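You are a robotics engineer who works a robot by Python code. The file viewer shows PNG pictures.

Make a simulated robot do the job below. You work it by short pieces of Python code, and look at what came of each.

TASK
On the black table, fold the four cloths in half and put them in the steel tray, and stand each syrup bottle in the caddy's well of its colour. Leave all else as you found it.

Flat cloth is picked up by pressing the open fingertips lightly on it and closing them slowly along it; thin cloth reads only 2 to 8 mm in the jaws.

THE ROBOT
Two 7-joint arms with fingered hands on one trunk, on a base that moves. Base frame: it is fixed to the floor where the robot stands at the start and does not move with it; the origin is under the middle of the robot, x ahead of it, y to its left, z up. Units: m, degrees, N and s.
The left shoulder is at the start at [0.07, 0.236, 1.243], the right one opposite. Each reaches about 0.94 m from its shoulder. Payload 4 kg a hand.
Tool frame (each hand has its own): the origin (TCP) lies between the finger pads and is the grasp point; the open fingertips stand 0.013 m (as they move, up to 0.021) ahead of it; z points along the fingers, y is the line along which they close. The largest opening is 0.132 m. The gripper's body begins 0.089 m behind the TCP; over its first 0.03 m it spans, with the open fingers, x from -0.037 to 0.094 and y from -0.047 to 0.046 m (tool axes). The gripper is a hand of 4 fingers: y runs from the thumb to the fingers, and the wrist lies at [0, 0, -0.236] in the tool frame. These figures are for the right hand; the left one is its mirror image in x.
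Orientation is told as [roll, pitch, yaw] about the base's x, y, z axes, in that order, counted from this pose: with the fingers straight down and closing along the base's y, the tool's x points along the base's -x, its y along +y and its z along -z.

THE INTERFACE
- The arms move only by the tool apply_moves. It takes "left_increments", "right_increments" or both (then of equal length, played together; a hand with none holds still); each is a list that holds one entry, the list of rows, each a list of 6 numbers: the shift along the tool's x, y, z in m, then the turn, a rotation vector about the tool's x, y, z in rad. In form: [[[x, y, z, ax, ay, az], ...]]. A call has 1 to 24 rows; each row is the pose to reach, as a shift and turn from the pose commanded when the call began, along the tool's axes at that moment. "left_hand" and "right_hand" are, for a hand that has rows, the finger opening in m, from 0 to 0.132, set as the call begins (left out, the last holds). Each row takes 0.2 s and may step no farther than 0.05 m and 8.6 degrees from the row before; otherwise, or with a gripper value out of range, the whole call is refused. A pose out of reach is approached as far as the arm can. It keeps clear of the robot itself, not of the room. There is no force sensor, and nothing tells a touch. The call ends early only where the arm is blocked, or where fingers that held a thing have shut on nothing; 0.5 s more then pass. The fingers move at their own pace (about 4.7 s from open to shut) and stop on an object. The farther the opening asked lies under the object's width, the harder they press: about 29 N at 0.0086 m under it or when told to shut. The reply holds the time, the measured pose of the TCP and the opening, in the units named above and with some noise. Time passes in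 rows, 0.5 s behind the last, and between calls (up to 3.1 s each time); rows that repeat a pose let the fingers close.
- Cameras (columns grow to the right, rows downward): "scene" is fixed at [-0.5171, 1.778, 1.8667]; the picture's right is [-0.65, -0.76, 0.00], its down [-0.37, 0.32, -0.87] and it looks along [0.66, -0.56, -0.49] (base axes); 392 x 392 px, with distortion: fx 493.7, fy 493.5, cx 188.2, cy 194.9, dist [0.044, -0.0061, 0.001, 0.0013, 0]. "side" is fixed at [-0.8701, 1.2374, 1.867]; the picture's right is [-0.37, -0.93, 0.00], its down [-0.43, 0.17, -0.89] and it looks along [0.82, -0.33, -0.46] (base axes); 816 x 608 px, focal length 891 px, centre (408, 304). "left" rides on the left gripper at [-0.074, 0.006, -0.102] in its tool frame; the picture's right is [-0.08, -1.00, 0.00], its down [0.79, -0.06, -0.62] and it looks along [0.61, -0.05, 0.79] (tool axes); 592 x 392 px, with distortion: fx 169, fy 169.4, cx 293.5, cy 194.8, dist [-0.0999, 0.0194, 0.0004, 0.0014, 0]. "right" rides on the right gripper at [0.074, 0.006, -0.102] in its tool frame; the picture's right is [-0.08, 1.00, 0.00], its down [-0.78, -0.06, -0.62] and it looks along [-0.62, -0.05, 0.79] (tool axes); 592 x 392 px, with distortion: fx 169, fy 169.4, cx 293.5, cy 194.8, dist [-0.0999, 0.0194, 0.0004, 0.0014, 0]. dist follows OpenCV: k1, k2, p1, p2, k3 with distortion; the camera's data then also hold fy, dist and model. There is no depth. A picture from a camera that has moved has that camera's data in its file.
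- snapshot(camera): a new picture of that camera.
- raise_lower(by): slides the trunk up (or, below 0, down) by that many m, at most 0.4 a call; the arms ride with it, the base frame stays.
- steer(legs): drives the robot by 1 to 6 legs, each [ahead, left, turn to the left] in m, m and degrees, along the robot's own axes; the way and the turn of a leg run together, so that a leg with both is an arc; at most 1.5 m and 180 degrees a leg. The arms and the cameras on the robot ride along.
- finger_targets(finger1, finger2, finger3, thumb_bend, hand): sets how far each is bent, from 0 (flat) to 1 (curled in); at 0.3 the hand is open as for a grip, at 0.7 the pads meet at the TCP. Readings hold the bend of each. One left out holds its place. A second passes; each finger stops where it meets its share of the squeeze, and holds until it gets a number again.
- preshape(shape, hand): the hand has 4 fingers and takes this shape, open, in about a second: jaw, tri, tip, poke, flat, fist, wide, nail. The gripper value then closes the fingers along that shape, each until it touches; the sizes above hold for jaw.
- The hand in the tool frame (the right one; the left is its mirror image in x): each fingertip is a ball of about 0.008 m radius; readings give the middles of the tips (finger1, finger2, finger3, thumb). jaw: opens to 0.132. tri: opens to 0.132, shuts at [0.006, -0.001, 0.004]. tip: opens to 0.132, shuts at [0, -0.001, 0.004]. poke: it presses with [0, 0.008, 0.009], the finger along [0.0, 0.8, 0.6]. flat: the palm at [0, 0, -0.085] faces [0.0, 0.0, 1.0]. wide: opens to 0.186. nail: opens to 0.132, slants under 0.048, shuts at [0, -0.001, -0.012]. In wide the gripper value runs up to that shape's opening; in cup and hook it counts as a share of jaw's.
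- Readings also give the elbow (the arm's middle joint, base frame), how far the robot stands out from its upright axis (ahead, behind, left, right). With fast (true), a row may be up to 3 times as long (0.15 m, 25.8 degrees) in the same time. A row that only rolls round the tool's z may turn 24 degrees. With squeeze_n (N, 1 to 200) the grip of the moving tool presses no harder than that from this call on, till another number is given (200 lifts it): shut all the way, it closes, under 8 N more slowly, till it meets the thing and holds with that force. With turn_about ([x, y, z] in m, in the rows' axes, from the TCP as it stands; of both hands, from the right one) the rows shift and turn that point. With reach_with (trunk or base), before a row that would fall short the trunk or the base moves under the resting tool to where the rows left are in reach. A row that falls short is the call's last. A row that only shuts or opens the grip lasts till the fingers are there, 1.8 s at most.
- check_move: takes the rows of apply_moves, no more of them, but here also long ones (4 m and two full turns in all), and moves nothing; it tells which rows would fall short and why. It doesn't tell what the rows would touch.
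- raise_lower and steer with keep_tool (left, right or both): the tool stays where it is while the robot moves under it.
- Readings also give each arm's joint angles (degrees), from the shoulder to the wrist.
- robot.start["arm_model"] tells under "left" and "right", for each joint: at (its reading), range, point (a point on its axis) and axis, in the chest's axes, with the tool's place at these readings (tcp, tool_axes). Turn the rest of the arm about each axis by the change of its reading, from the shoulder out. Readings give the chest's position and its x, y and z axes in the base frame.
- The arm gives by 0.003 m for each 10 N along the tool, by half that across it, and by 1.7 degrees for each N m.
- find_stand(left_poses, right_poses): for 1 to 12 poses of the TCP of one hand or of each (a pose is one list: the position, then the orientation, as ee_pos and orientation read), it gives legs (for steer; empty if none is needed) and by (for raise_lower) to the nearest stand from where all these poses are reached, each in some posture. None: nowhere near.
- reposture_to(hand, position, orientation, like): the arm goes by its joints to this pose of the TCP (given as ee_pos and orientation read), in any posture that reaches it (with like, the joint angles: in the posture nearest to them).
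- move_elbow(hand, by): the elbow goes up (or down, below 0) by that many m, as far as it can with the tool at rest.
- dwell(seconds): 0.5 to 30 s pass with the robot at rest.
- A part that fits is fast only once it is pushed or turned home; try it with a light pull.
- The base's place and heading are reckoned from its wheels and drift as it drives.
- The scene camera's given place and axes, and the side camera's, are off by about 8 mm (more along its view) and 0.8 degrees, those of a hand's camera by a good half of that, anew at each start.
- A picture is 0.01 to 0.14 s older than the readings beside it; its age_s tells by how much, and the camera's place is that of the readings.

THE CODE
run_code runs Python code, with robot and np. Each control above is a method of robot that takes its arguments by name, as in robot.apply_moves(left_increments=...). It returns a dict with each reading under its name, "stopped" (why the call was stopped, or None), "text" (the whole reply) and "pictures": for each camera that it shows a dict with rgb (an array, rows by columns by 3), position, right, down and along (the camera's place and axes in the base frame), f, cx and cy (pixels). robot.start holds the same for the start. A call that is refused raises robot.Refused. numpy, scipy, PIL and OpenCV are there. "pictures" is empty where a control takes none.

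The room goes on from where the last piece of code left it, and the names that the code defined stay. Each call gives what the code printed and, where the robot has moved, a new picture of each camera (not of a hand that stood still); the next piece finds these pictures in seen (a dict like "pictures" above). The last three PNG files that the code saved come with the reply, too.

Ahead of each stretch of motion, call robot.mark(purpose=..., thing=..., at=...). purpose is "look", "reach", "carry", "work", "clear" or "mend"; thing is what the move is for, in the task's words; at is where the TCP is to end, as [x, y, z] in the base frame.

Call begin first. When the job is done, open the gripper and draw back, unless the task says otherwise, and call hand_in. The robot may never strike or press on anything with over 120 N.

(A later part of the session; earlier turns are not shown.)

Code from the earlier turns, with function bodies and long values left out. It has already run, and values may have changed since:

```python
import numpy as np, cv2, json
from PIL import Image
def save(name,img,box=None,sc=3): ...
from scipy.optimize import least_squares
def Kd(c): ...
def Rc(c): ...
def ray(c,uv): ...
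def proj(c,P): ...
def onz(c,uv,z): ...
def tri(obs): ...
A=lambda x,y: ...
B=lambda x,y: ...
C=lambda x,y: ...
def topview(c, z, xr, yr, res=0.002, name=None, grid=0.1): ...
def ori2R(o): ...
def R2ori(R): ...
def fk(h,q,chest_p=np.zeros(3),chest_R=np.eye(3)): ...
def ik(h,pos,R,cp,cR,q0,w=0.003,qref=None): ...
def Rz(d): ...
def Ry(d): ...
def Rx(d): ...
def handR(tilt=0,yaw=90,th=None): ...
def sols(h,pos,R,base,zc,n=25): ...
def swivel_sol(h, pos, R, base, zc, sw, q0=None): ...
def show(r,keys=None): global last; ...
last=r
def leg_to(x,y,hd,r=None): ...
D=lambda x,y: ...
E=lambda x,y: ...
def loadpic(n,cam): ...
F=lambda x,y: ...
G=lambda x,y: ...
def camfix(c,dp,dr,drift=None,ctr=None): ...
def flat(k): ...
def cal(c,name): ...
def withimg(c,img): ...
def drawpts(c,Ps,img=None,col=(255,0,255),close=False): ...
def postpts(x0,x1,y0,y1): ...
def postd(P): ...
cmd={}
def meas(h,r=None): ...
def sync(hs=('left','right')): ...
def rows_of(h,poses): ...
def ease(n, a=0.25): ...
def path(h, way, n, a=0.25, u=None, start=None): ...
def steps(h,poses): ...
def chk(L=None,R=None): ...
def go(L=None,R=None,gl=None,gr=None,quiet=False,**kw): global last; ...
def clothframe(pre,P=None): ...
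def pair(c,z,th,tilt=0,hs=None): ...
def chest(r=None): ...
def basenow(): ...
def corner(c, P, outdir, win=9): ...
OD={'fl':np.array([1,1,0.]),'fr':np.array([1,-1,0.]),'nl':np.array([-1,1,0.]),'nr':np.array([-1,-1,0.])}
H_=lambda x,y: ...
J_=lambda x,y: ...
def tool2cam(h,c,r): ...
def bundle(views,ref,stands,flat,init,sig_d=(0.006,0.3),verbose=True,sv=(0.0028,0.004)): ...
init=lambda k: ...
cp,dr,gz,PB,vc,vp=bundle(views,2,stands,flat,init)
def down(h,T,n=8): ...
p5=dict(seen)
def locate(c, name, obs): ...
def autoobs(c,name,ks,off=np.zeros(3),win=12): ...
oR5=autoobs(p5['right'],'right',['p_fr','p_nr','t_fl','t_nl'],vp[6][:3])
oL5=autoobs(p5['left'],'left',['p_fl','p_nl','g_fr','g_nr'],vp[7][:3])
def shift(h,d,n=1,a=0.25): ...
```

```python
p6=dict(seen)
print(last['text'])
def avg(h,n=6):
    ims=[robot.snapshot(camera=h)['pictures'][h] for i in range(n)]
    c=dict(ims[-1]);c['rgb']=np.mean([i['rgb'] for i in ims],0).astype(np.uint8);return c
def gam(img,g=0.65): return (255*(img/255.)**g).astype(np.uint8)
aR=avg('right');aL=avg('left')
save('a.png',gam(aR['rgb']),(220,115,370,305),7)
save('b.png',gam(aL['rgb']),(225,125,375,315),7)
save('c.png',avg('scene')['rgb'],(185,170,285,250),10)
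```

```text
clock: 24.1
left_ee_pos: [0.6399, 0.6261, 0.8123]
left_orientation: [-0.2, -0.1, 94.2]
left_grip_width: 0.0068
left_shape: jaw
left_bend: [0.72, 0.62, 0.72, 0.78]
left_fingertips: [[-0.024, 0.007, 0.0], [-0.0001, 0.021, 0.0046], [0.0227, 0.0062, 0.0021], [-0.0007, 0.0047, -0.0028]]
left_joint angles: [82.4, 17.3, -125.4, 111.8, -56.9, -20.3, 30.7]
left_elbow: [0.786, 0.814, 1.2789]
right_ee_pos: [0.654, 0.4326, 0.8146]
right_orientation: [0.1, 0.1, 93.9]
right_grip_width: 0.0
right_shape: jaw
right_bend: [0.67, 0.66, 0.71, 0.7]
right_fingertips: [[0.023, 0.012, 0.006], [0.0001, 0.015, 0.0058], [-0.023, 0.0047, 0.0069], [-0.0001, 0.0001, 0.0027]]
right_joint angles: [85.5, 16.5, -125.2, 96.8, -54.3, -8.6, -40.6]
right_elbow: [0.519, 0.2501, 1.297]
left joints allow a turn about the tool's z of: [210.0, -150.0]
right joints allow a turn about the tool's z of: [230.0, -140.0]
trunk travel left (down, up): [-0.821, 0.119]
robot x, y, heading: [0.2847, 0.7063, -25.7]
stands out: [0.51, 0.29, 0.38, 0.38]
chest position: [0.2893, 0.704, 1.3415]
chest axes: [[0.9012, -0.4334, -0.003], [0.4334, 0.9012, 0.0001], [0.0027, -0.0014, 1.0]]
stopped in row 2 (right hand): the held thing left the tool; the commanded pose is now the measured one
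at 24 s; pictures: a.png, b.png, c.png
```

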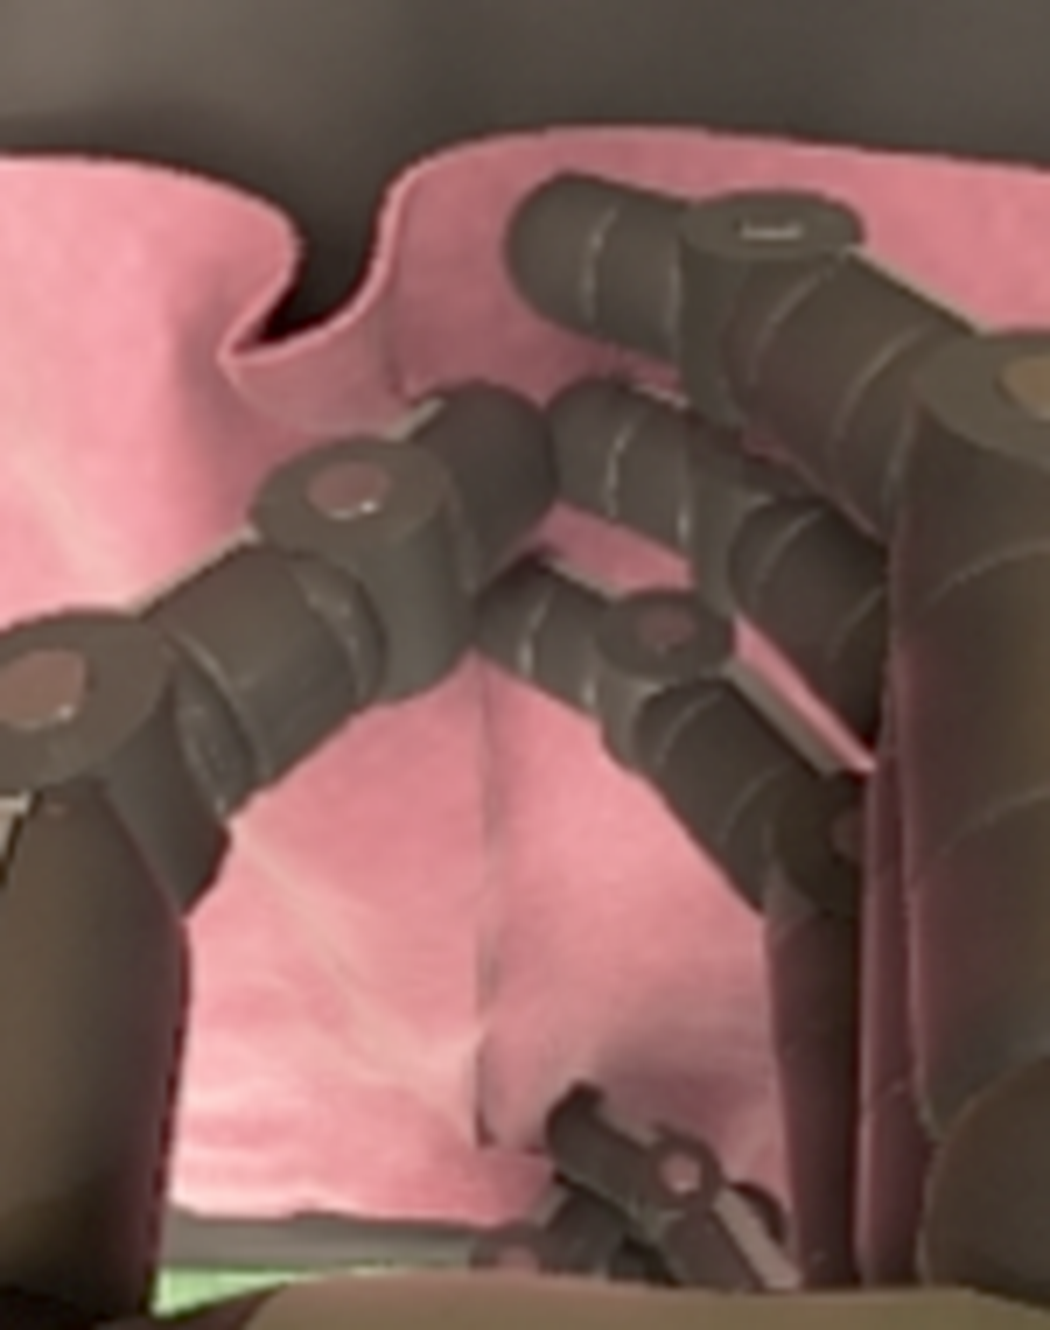

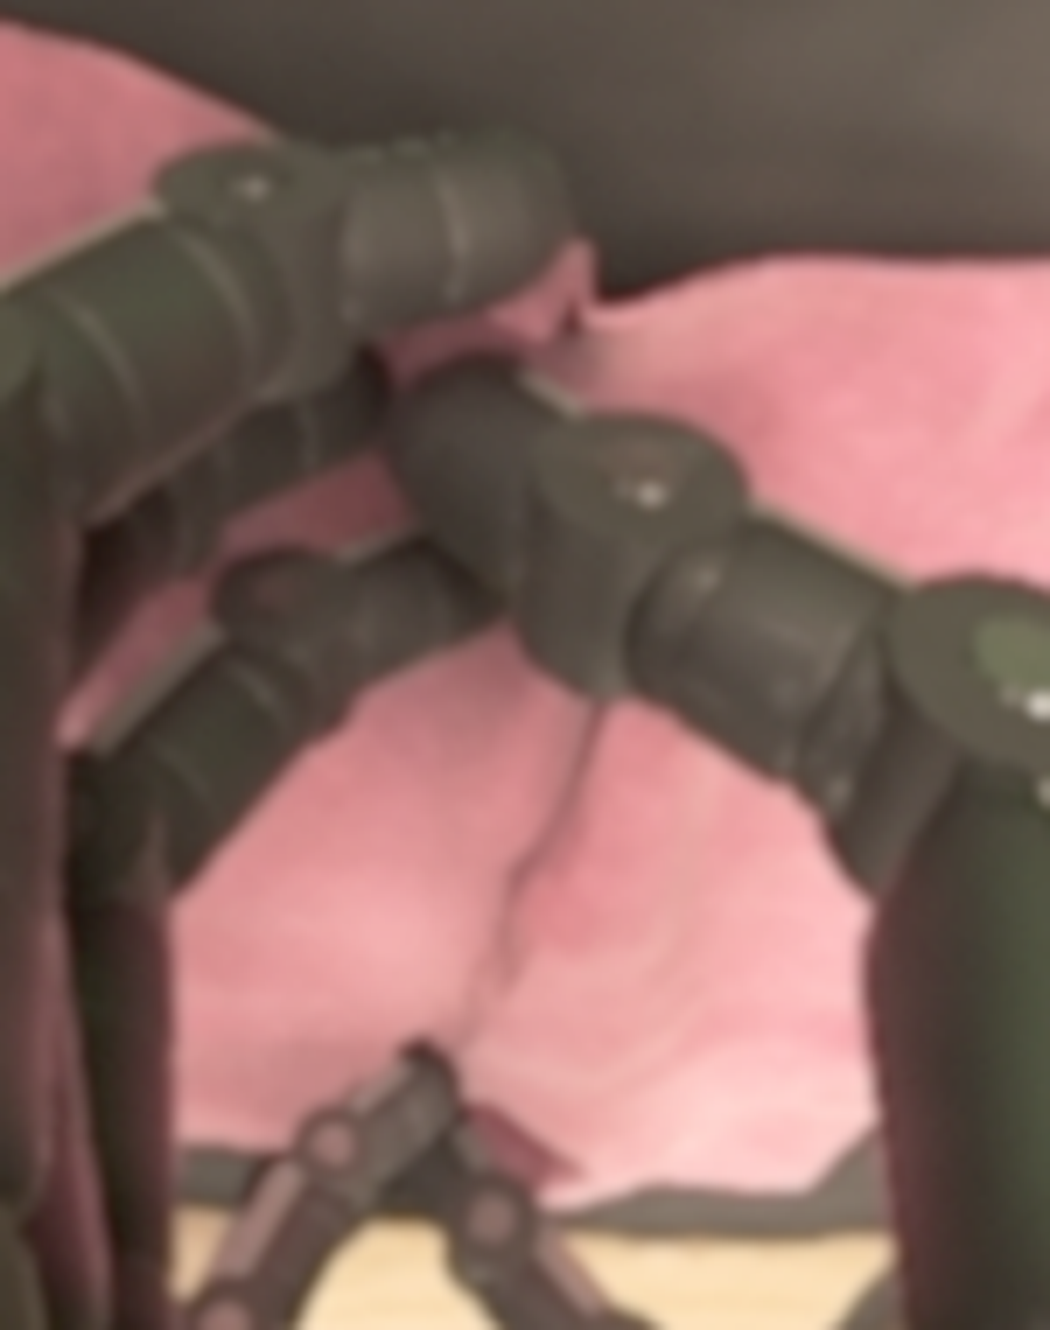

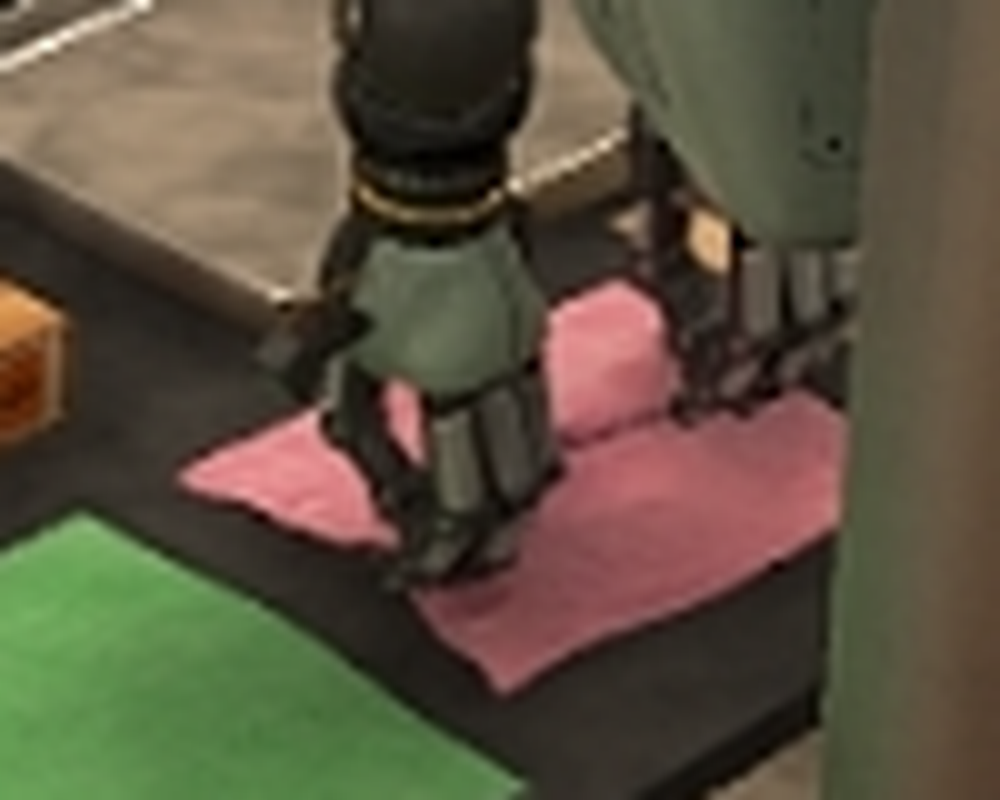

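```python
def calo(c,name,off):
    cc=cal(c,name);cc['position']=cc['position']+np.array(off);return cc
offR=np.array([-0.0005,0.005,0]);offL=np.array([0.001,-0.0048,0.001])
K_=lambda x,y:(96+x/3-.5,40+y/3-.5)
cR_=calo(aR,'right',offR);cL_=calo(aL,'left',offL)
for k,cc,uv in[('p_fr',cR_,K_(194,291)),('p_nr',cR_,K_(1020,309)),('p_nl',cL_,K_(217,213)),('p_fl',cL_,K_(1051,364))]:
    P=onz(cc,uv,0.803);print(k,P,(P-PB[k]))
a=topview(cR_,0.803,(0.48,0.82),(0.34,0.70),0.0005,None,0.05)
b_=topview(cL_,0.803,(0.48,0.82),(0.34,0.70),0.0005,None,0.05)
Image.fromarray(np.hstack([b_,a])).save('a.png')
```

```text
p_fr [0.7474 0.4021 0.803 ] [-0.0334 -0.0095 -0.0004]
p_nr [0.5409 0.4089 0.803 ] [ 0.0126  0.0124 -0.0012]
p_nl [0.5511 0.6599 0.803 ] [ 0.0407  0.0133 -0.0008]
p_fl [0.7506 0.6533 0.803 ] [-0.0124 -0.0082 -0.0001]
at 24 s; pictures: a.png
```

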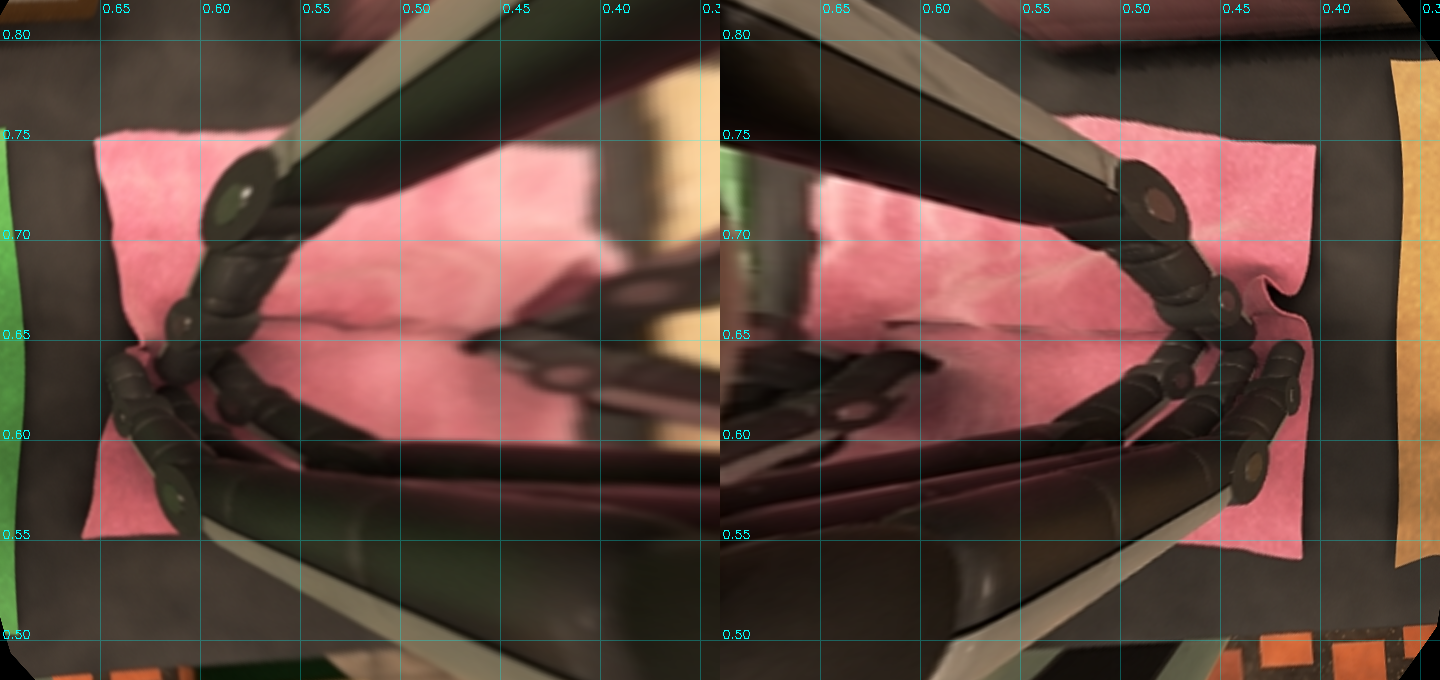

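```python
sync()
robot.mark(purpose='work',thing='pink cloth',at=[0.647,0.529,0.843])
r=go(shift('left',[0,0,0.03],5),shift('right',[0,0,0.03],5))
def zoomhands(box=(146,70,446,330),sc=2.4,name='h.png'):
    ims=[]
    for h in('left','right'):
        s=avg(h,3);im=Image.fromarray(gam(s['rgb'],0.75)).crop(box);ims.append(np.array(im.resize((int(im.width*sc),int(im.height*sc)),Image.LANCZOS)))
    Image.fromarray(np.hstack(ims)).save(name)
zoomhands()
save('c.png',avg('scene')['rgb'],(175,150,295,260),7)
```

```text
left pos [0.6406 0.6266 0.8417] err mm [ 0.7  0.5 -0.6] ang [-0.   0.1  0. ] w 0.0 
    q [85.5, 18.4, -123.3, 115.9, -59.9, -18.7, 33.8] elb [0.7899, 0.8191, 1.2979] 
    bend [0.75, 0.6, 0.77, 0.81] tips [[-0.0229, -0.0008, 0.0002], [-0.0001, 0.0238, 0.0066], [0.0231, -0.007, -0.0009], [0.0, 0.0111, -0.0035]]
right pos [0.6543 0.4324 0.8425] err mm [ 0.3 -0.2 -2.1] ang [ 0.1 -0.1  0. ] w 0.0 
    q [88.4, 18.0, -123.5, 100.5, -56.7, -7.6, -38.8] elb [0.515, 0.2429, 1.3151] 
    bend [0.71, 0.68, 0.73, 0.7] tips [[0.0232, 0.0059, 0.0041], [-0.0005, 0.0094, 0.007], [-0.0232, 0.0, 0.0041], [0.0, -0.0037, 0.0019]]
chest [0.2902, 0.7038, 1.3412] clock 25.9
at 26 s; pictures: scene, right, left, side, h.png, c.png
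```

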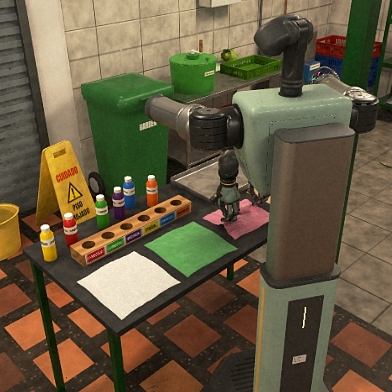

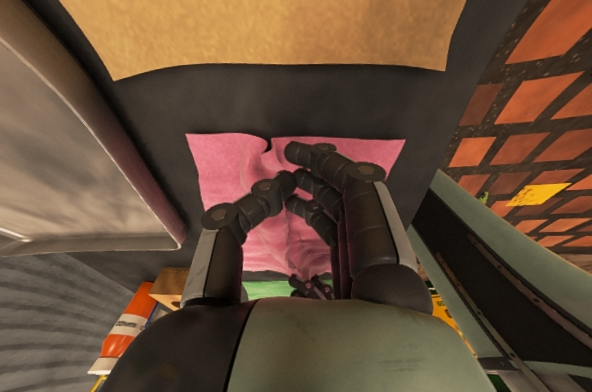

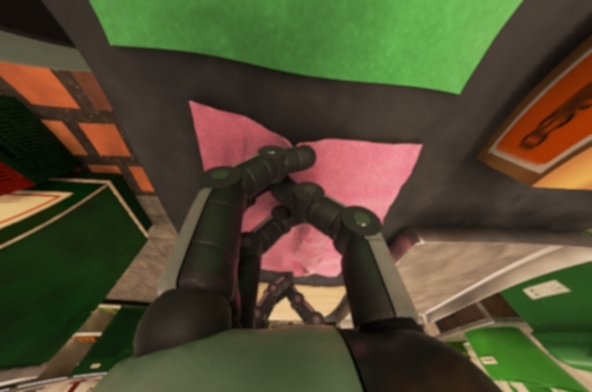

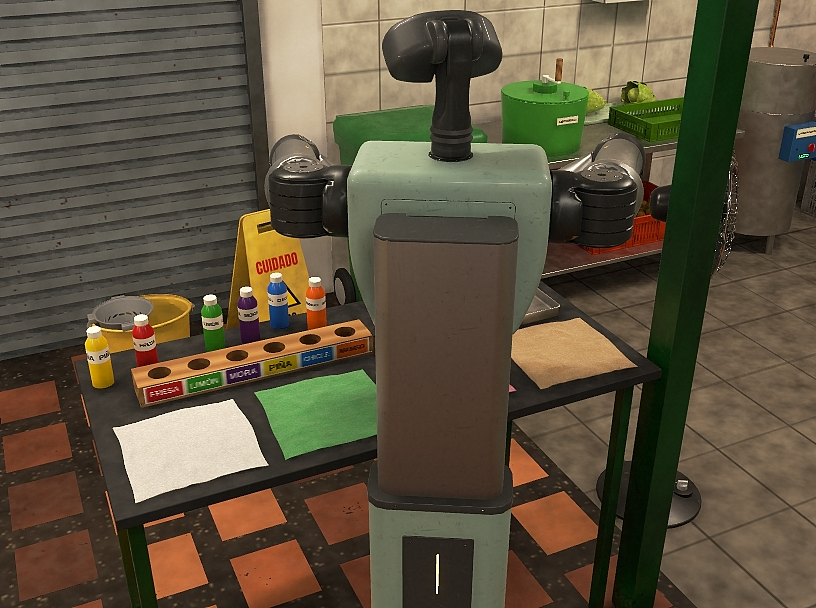

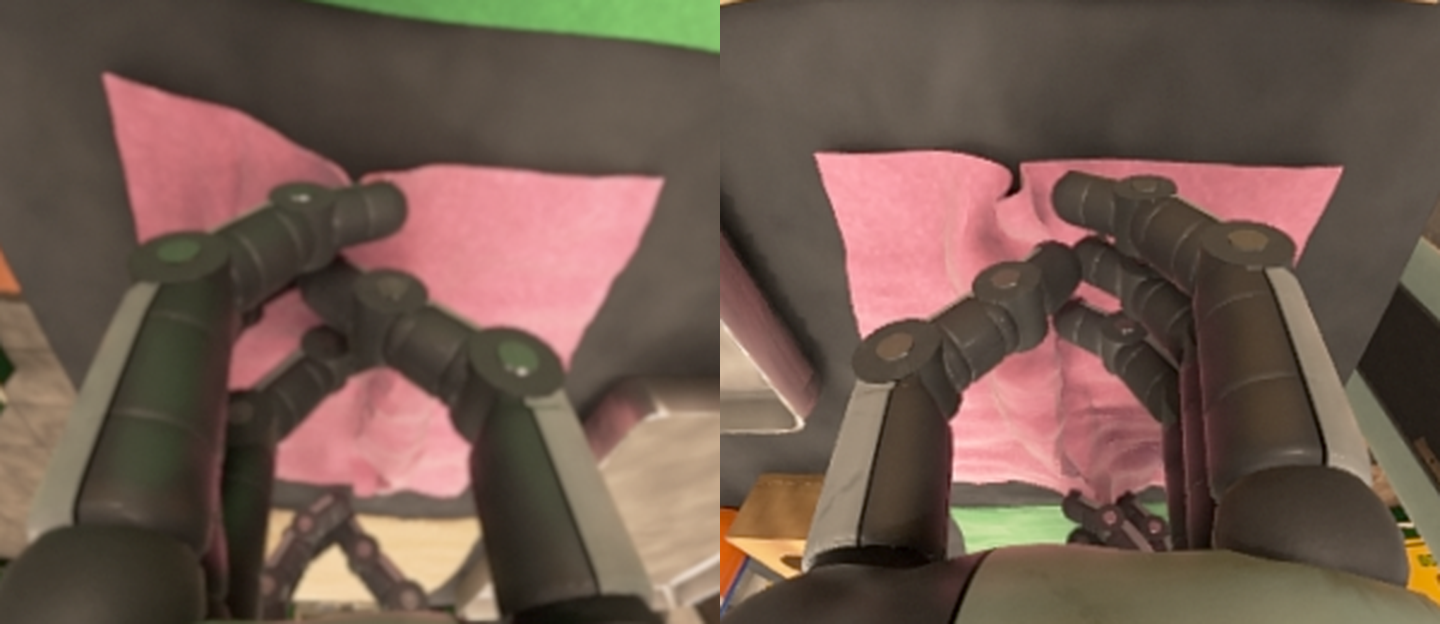

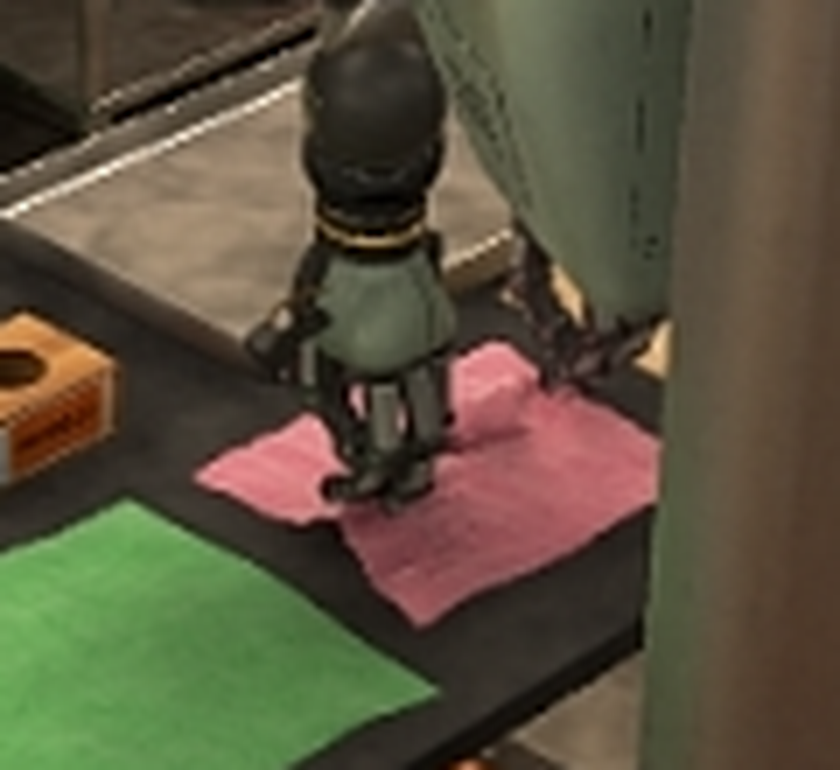

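```python
robot.mark(purpose='mend',thing='pink cloth',at=[0.647,0.529,0.843])
r=go([cmd['left']]*2,[cmd['right']]*2,0.075,0.075)
zoomhands()
aR=avg('right');aL=avg('left')
a=topview(calo(aR,'right',offR),0.803,(0.48,0.82),(0.34,0.70),0.0005,None,0.05)
b_=topview(calo(aL,'left',offL),0.803,(0.48,0.82),(0.34,0.70),0.0005,None,0.05)
Image.fromarray(np.hstack([b_,a])).save('a.png')
save('c.png',avg('scene')['rgb'],(175,150,295,260),7)
```

```text
left pos [0.6404 0.6265 0.8414] err mm [ 0.5  0.4 -0.9] ang [-0.   0.1  0. ] w 0.0754 
    q [85.4, 18.3, -123.3, 115.9, -59.9, -18.7, 33.8] elb [0.7899, 0.8191, 1.2979] 
    bend [0.47, 0.47, 0.48, 0.48] tips [[-0.0224, 0.0464, 0.0051], [-0.0004, 0.0449, 0.0053], [0.0229, 0.0446, 0.0048], [-0.0004, -0.0461, 0.0036]]
right pos [0.6542 0.4323 0.8422] err mm [ 0.2 -0.3 -2.4] ang [ 0.1 -0.1  0. ] w 0.0749 
    q [88.4, 18.0, -123.5, 100.5, -56.6, -7.6, -38.8] elb [0.515, 0.2429, 1.3151] 
    bend [0.47, 0.47, 0.47, 0.48] tips [[0.0234, 0.045, 0.0053], [0.0006, 0.0461, 0.0046], [-0.0229, 0.0453, 0.0052], [-0.0002, -0.0466, 0.0043]]
chest [0.2902, 0.7037, 1.3412] clock 27.3
at 27 s; pictures: scene, right, left, side, h.png, a.png, c.png
```

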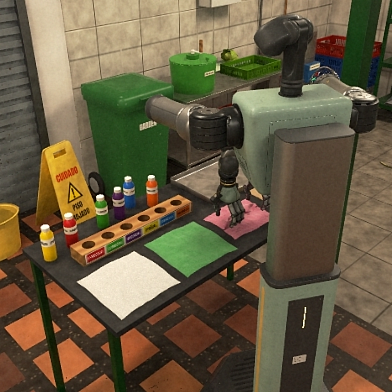

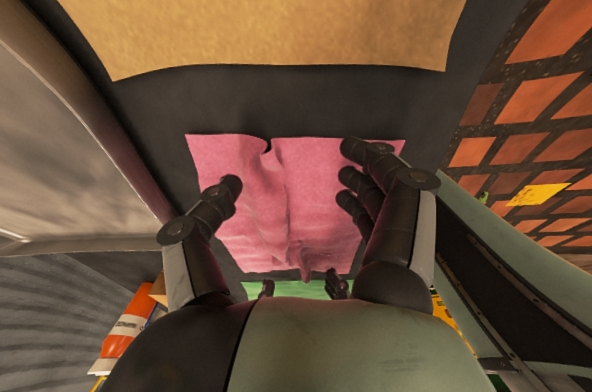

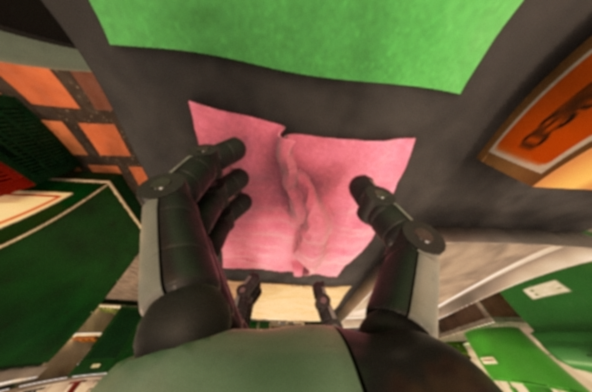

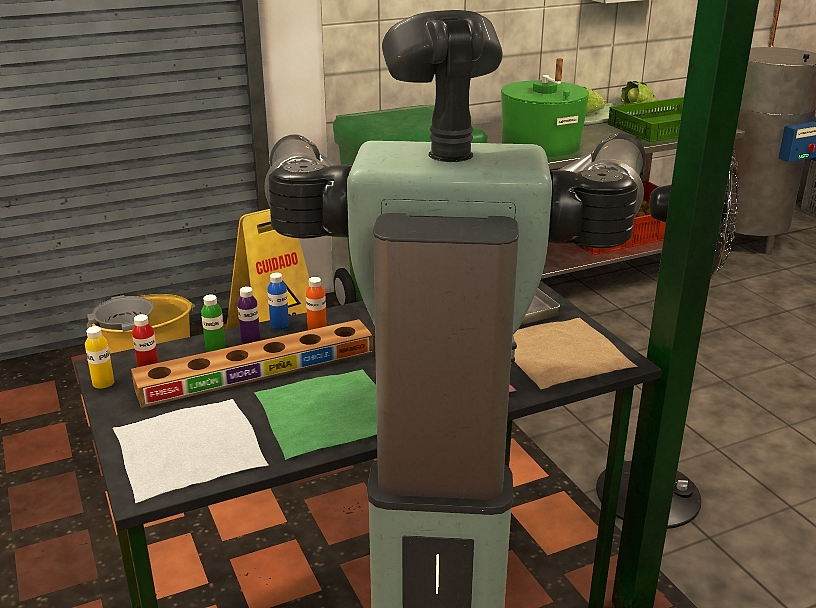

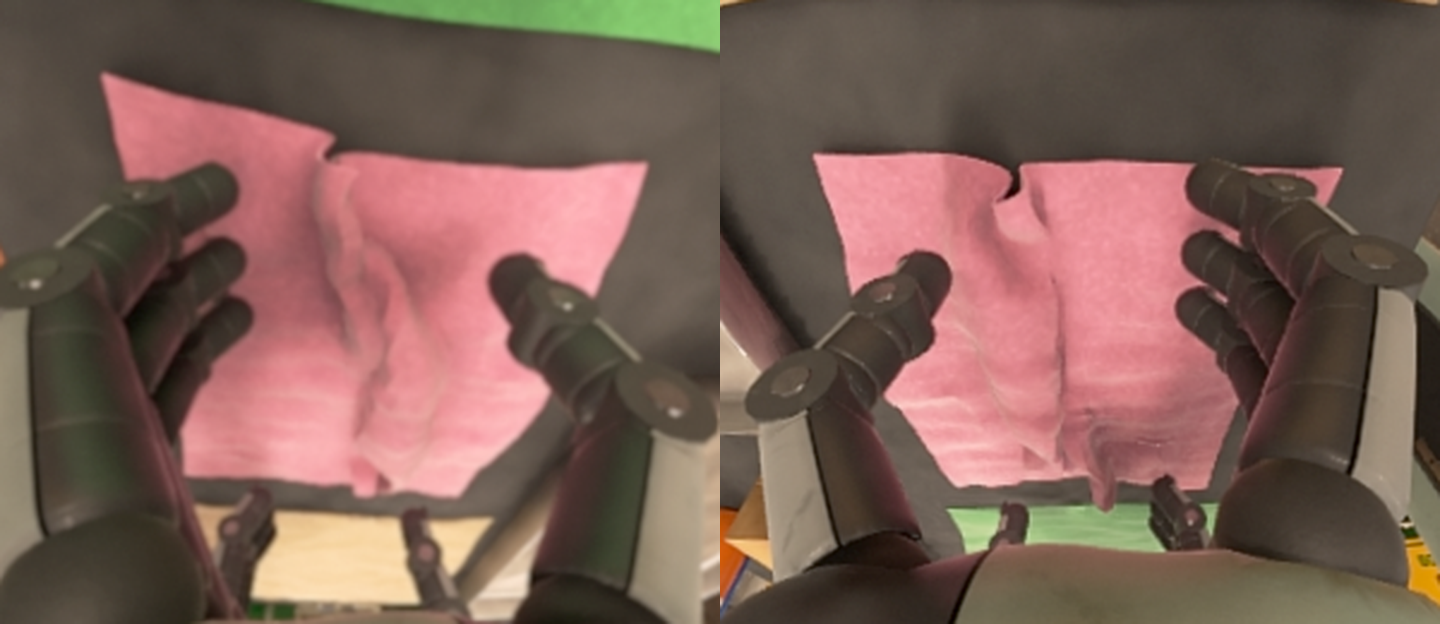

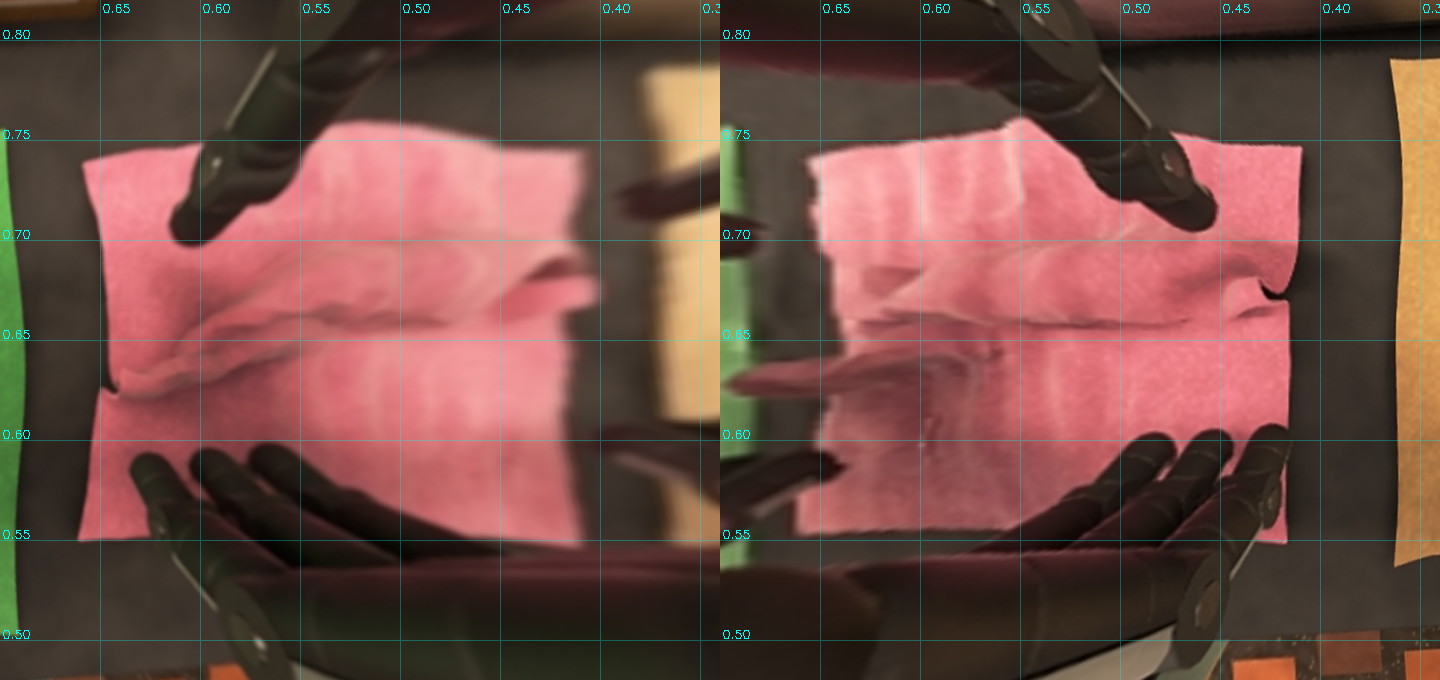

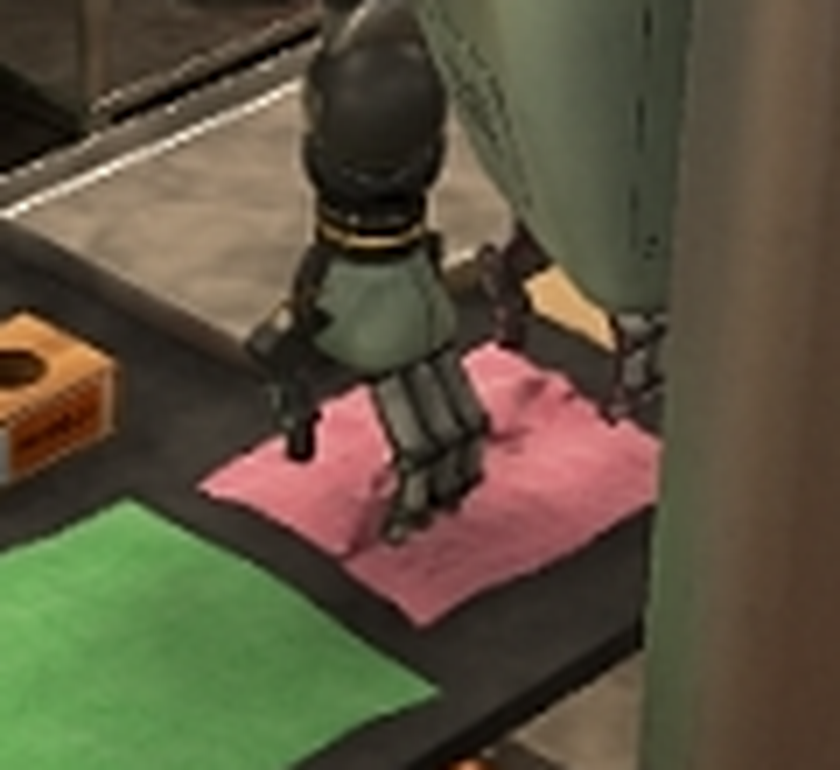

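```python
sync()
R_=handR(0,90,4.0)
robot.mark(purpose='mend',thing='pink cloth',at=[0.647,0.529,0.812])
r=go(path('left',[(np.array([0.640,0.626,0.8118]),R_)],5),path('right',[(np.array([0.657,0.4335,0.8120]),R_)],5))
r=go([cmd['left']]*1,[cmd['right']]*1,0.13,0.13)
def tops(xr=(0.48,0.82),yr=(0.34,0.70),z=0.803,name='a.png',res=0.0005):
    global aR,aL
    aR=avg('right',3);aL=avg('left',3)
    a=topview(calo(aR,'right',offR),z,xr,yr,res,None,0.05)
    b_=topview(calo(aL,'left',offL),z,xr,yr,res,None,0.05)
    Image.fromarray(np.hstack([b_,a])).save(name)
zoomhands(box=(96,50,496,330),sc=1.8);tops()
```

```text
left pos [0.64   0.6252 0.8133] err mm [ 0.  -0.8  1.5] ang [0.1 0.  0.1] w 0.075 
    q [82.0, 17.6, -124.7, 111.8, -57.4, -20.2, 30.4] elb [0.7858, 0.816, 1.2769] 
    bend [0.47, 0.47, 0.48, 0.48] tips [[-0.0228, 0.0452, 0.0048], [-0.0004, 0.0449, 0.0053], [0.0229, 0.0446, 0.0048], [-0.0004, -0.0461, 0.0036]]
right pos [0.6579 0.433  0.8134] err mm [ 0.9 -0.5  1.4] ang [-0.1  0.1 -0.1] w 0.0749 
    q [85.0, 16.3, -124.6, 95.8, -54.6, -8.3, -41.2] elb [0.5201, 0.252, 1.2949] 
    bend [0.47, 0.47, 0.47, 0.48] tips [[0.0234, 0.045, 0.0053], [0.0006, 0.0461, 0.0046], [-0.0236, 0.0459, 0.0057], [-0.0002, -0.0466, 0.0043]]
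chest [0.2897, 0.7039, 1.3414] clock 28.8
left pos [0.6399 0.6254 0.8125] err mm [-0.1 -0.6  0.7] ang [-0.   0.1  0.2] w 0.1298 
    q [82.0, 17.7, -124.7, 111.8, -57.3, -20.3, 30.4] elb [0.7858, 0.816, 1.2769] 
    bend [0.3, 0.3, 0.3, 0.31] tips [[-0.0231, 0.0738, 0.0058], [-0.0004, 0.0728, 0.0054], [0.0229, 0.0743, 0.005], [-0.0003, -0.0743, 0.0028]]
right pos [0.6574 0.4333 0.8124] err mm [ 0.4 -0.2  0.4] ang [-0.1  0.1 -0.1] w 0.1303 
    q [84.9, 16.3, -124.7, 95.8, -54.5, -8.5, -41.1] elb [0.5201, 0.2521, 1.2942] 
    bend [0.3, 0.3, 0.3, 0.31] tips [[0.0226, 0.0727, 0.0056], [0.0003, 0.0741, 0.0037], [-0.0236, 0.0739, 0.0051], [0.0001, -0.0767, 0.0028]]
chest [0.2899, 0.7039, 1.3412] clock 30.5
at 30 s; pictures: scene, right, left, side, h.png, a.png
```

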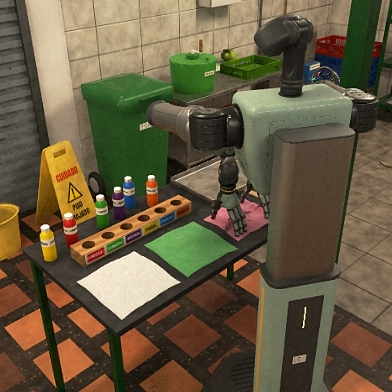

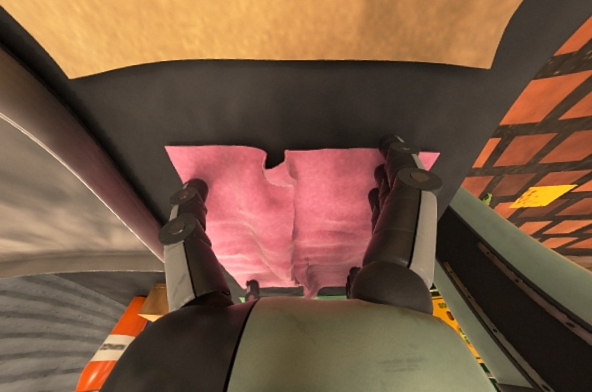

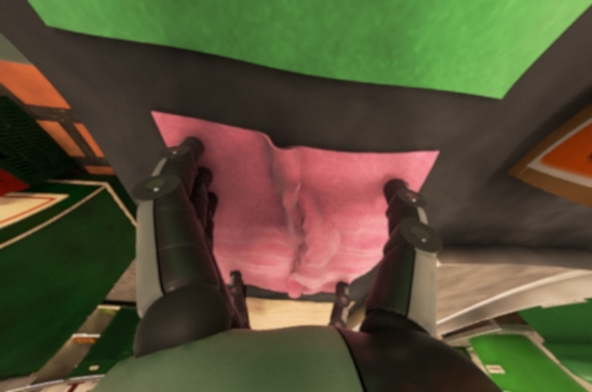

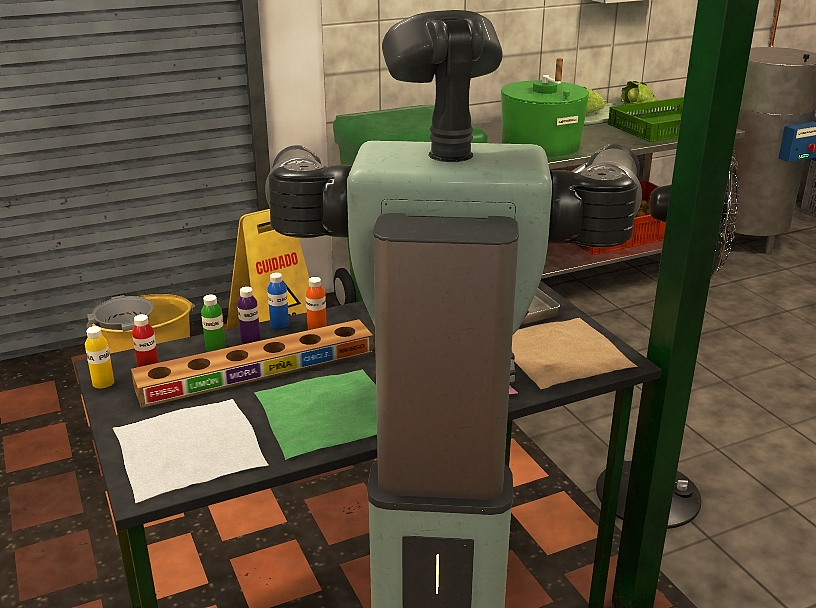

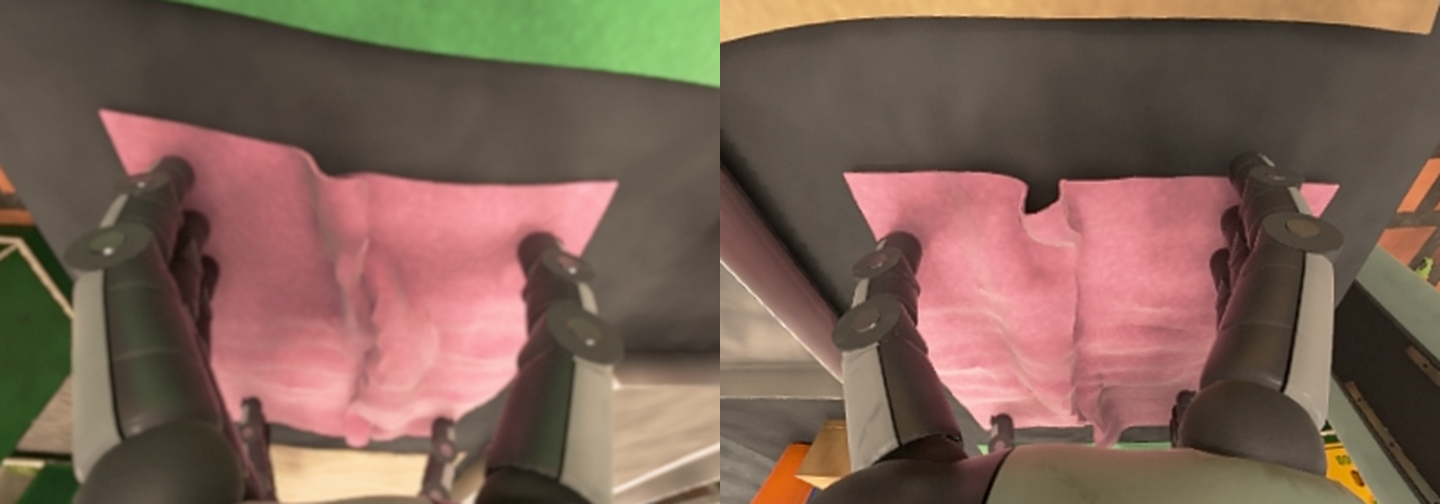

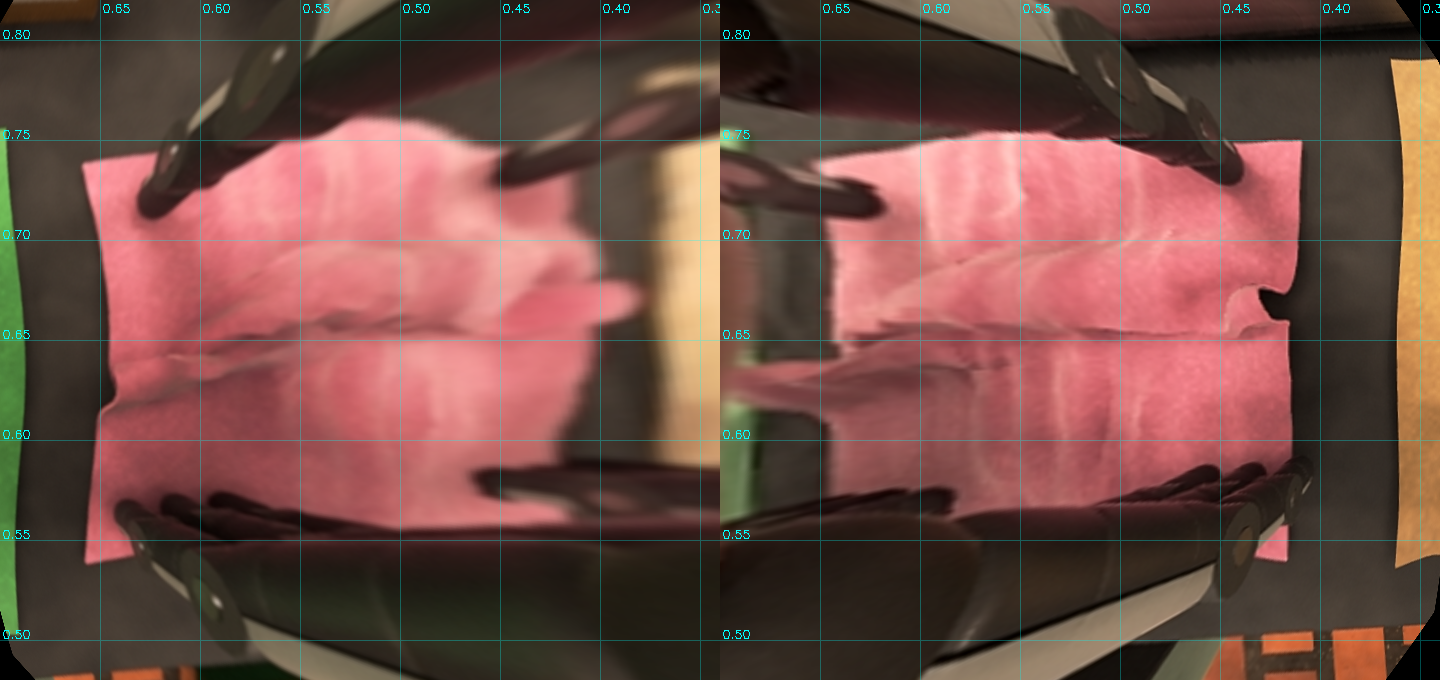

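```python
robot.mark(purpose='mend',thing='pink cloth',at=[0.643,0.531,0.81])
def dip(h,T,up,n=15):
    p,R=cmd[h]
    return path(h,[(p+[0,0,up],R),(T[0]+[0,0,up],T[1]),T],n,a=0.05,u=np.array([0,0.12,0.8,1]))
Lt=(np.array([0.637,0.622,0.8098]),R_);Rt=(np.array([0.647,0.441,0.8098]),R_)
r=go(dip('left',Lt,0.014,16),dip('right',Rt,0.014,16),0.056,0.064)
zoomhands(name='h0.png')
r=go([cmd['left']]*1,[cmd['right']]*1,0.035,0.038)
zoomhands(name='h1.png')
r=go([cmd['left']]*1,[cmd['right']]*1,0.018,0.018)
zoomhands(name='h2.png')
```

```text
left pos [0.6363 0.6213 0.8128] err mm [-0.7 -0.7  3. ] ang [0.1 0.2 0.2] w 0.0553 
    q [82.1, 16.5, -124.9, 111.2, -57.1, -19.8, 31.0] elb [0.7851, 0.8099, 1.278] 
    bend [0.54, 0.54, 0.54, 0.53] tips [[-0.0226, 0.0347, 0.0052], [0.0005, 0.035, 0.0052], [0.0225, 0.0351, 0.0047], [0.0001, -0.0382, 0.004]]
right pos [0.6477 0.4408 0.8132] err mm [ 0.7 -0.2  3.4] ang [-0.3  0.4 -0.1] w 0.0638 
    q [84.5, 16.1, -124.3, 97.4, -55.4, -9.5, -39.7] elb [0.5203, 0.2532, 1.2922] 
    bend [0.51, 0.51, 0.51, 0.51] tips [[0.0232, 0.0401, 0.0046], [0.0001, 0.0406, 0.0055], [-0.022, 0.0396, 0.0045], [0.0002, -0.0415, 0.0036]]
chest [0.2887, 0.7047, 1.3422] clock 34.2
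STOPPED stopped in row 1 (left hand): the held thing left the tool; the commanded pose is now the measured one
left pos [0.635  0.6209 0.8136] err mm [-2.  -1.1  3.8] ang [0.5 0.7 0.3] w 0.0348 
    q [82.2, 16.4, -124.6, 111.1, -57.5, -18.8, 31.3] elb [0.784, 0.8088, 1.2779] 
    bend [0.59, 0.59, 0.59, 0.6] tips [[-0.0224, 0.0263, 0.0056], [0.0007, 0.0253, 0.0052], [0.0235, 0.0261, 0.0054], [0.0009, -0.0273, 0.0029]]
right pos [0.6467 0.4409 0.8126] err mm [-0.3 -0.1  2.8] ang [-0.3  0.2 -0.2] w 0.0192 
    q [84.5, 16.3, -124.3, 98.0, -55.3, -10.1, -39.3] elb [0.5191, 0.252, 1.2922] 
    bend [0.65, 0.66, 0.65, 0.65] tips [[0.0227, 0.0166, 0.0039], [-0.0002, 0.0154, 0.0044], [-0.0236, 0.0164, 0.004], [0.0001, -0.0143, 0.001]]
chest [0.2893, 0.7042, 1.3415] clock 36.3
left pos [0.636  0.6205 0.8123] err mm [-1.  -1.5  2.5] ang [0.3 0.3 0.3] w 0.0148 
    q [82.1, 16.3, -124.8, 111.1, -57.3, -19.5, 31.3] elb [0.7839, 0.809, 1.277] 
    bend [0.71, 0.68, 0.71, 0.68] tips [[-0.0235, 0.0086, 0.0026], [-0.0003, 0.013, 0.0031], [0.0226, 0.0088, 0.0022], [0.0, -0.0041, -0.0029]]
right pos [0.6464 0.4409 0.8135] err mm [-0.6 -0.1  3.7] ang [-0.3  0.1 -0.2] w 0.0154 
    q [84.6, 16.4, -124.3, 98.1, -55.3, -10.1, -39.3] elb [0.5189, 0.2511, 1.2919] 
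    bend [0.65, 0.65, 0.65, 0.66] tips [[0.0228, 0.0173, 0.0045], [0.0007, 0.0156, 0.0047], [-0.0231, 0.0154, 0.0049], [0.0, -0.014, 0.0017]]
chest [0.2894, 0.7042, 1.3416] clock 37.6
at 39 s; pictures: scene, right, left, side, h0.png, h1.png, h2.png
```

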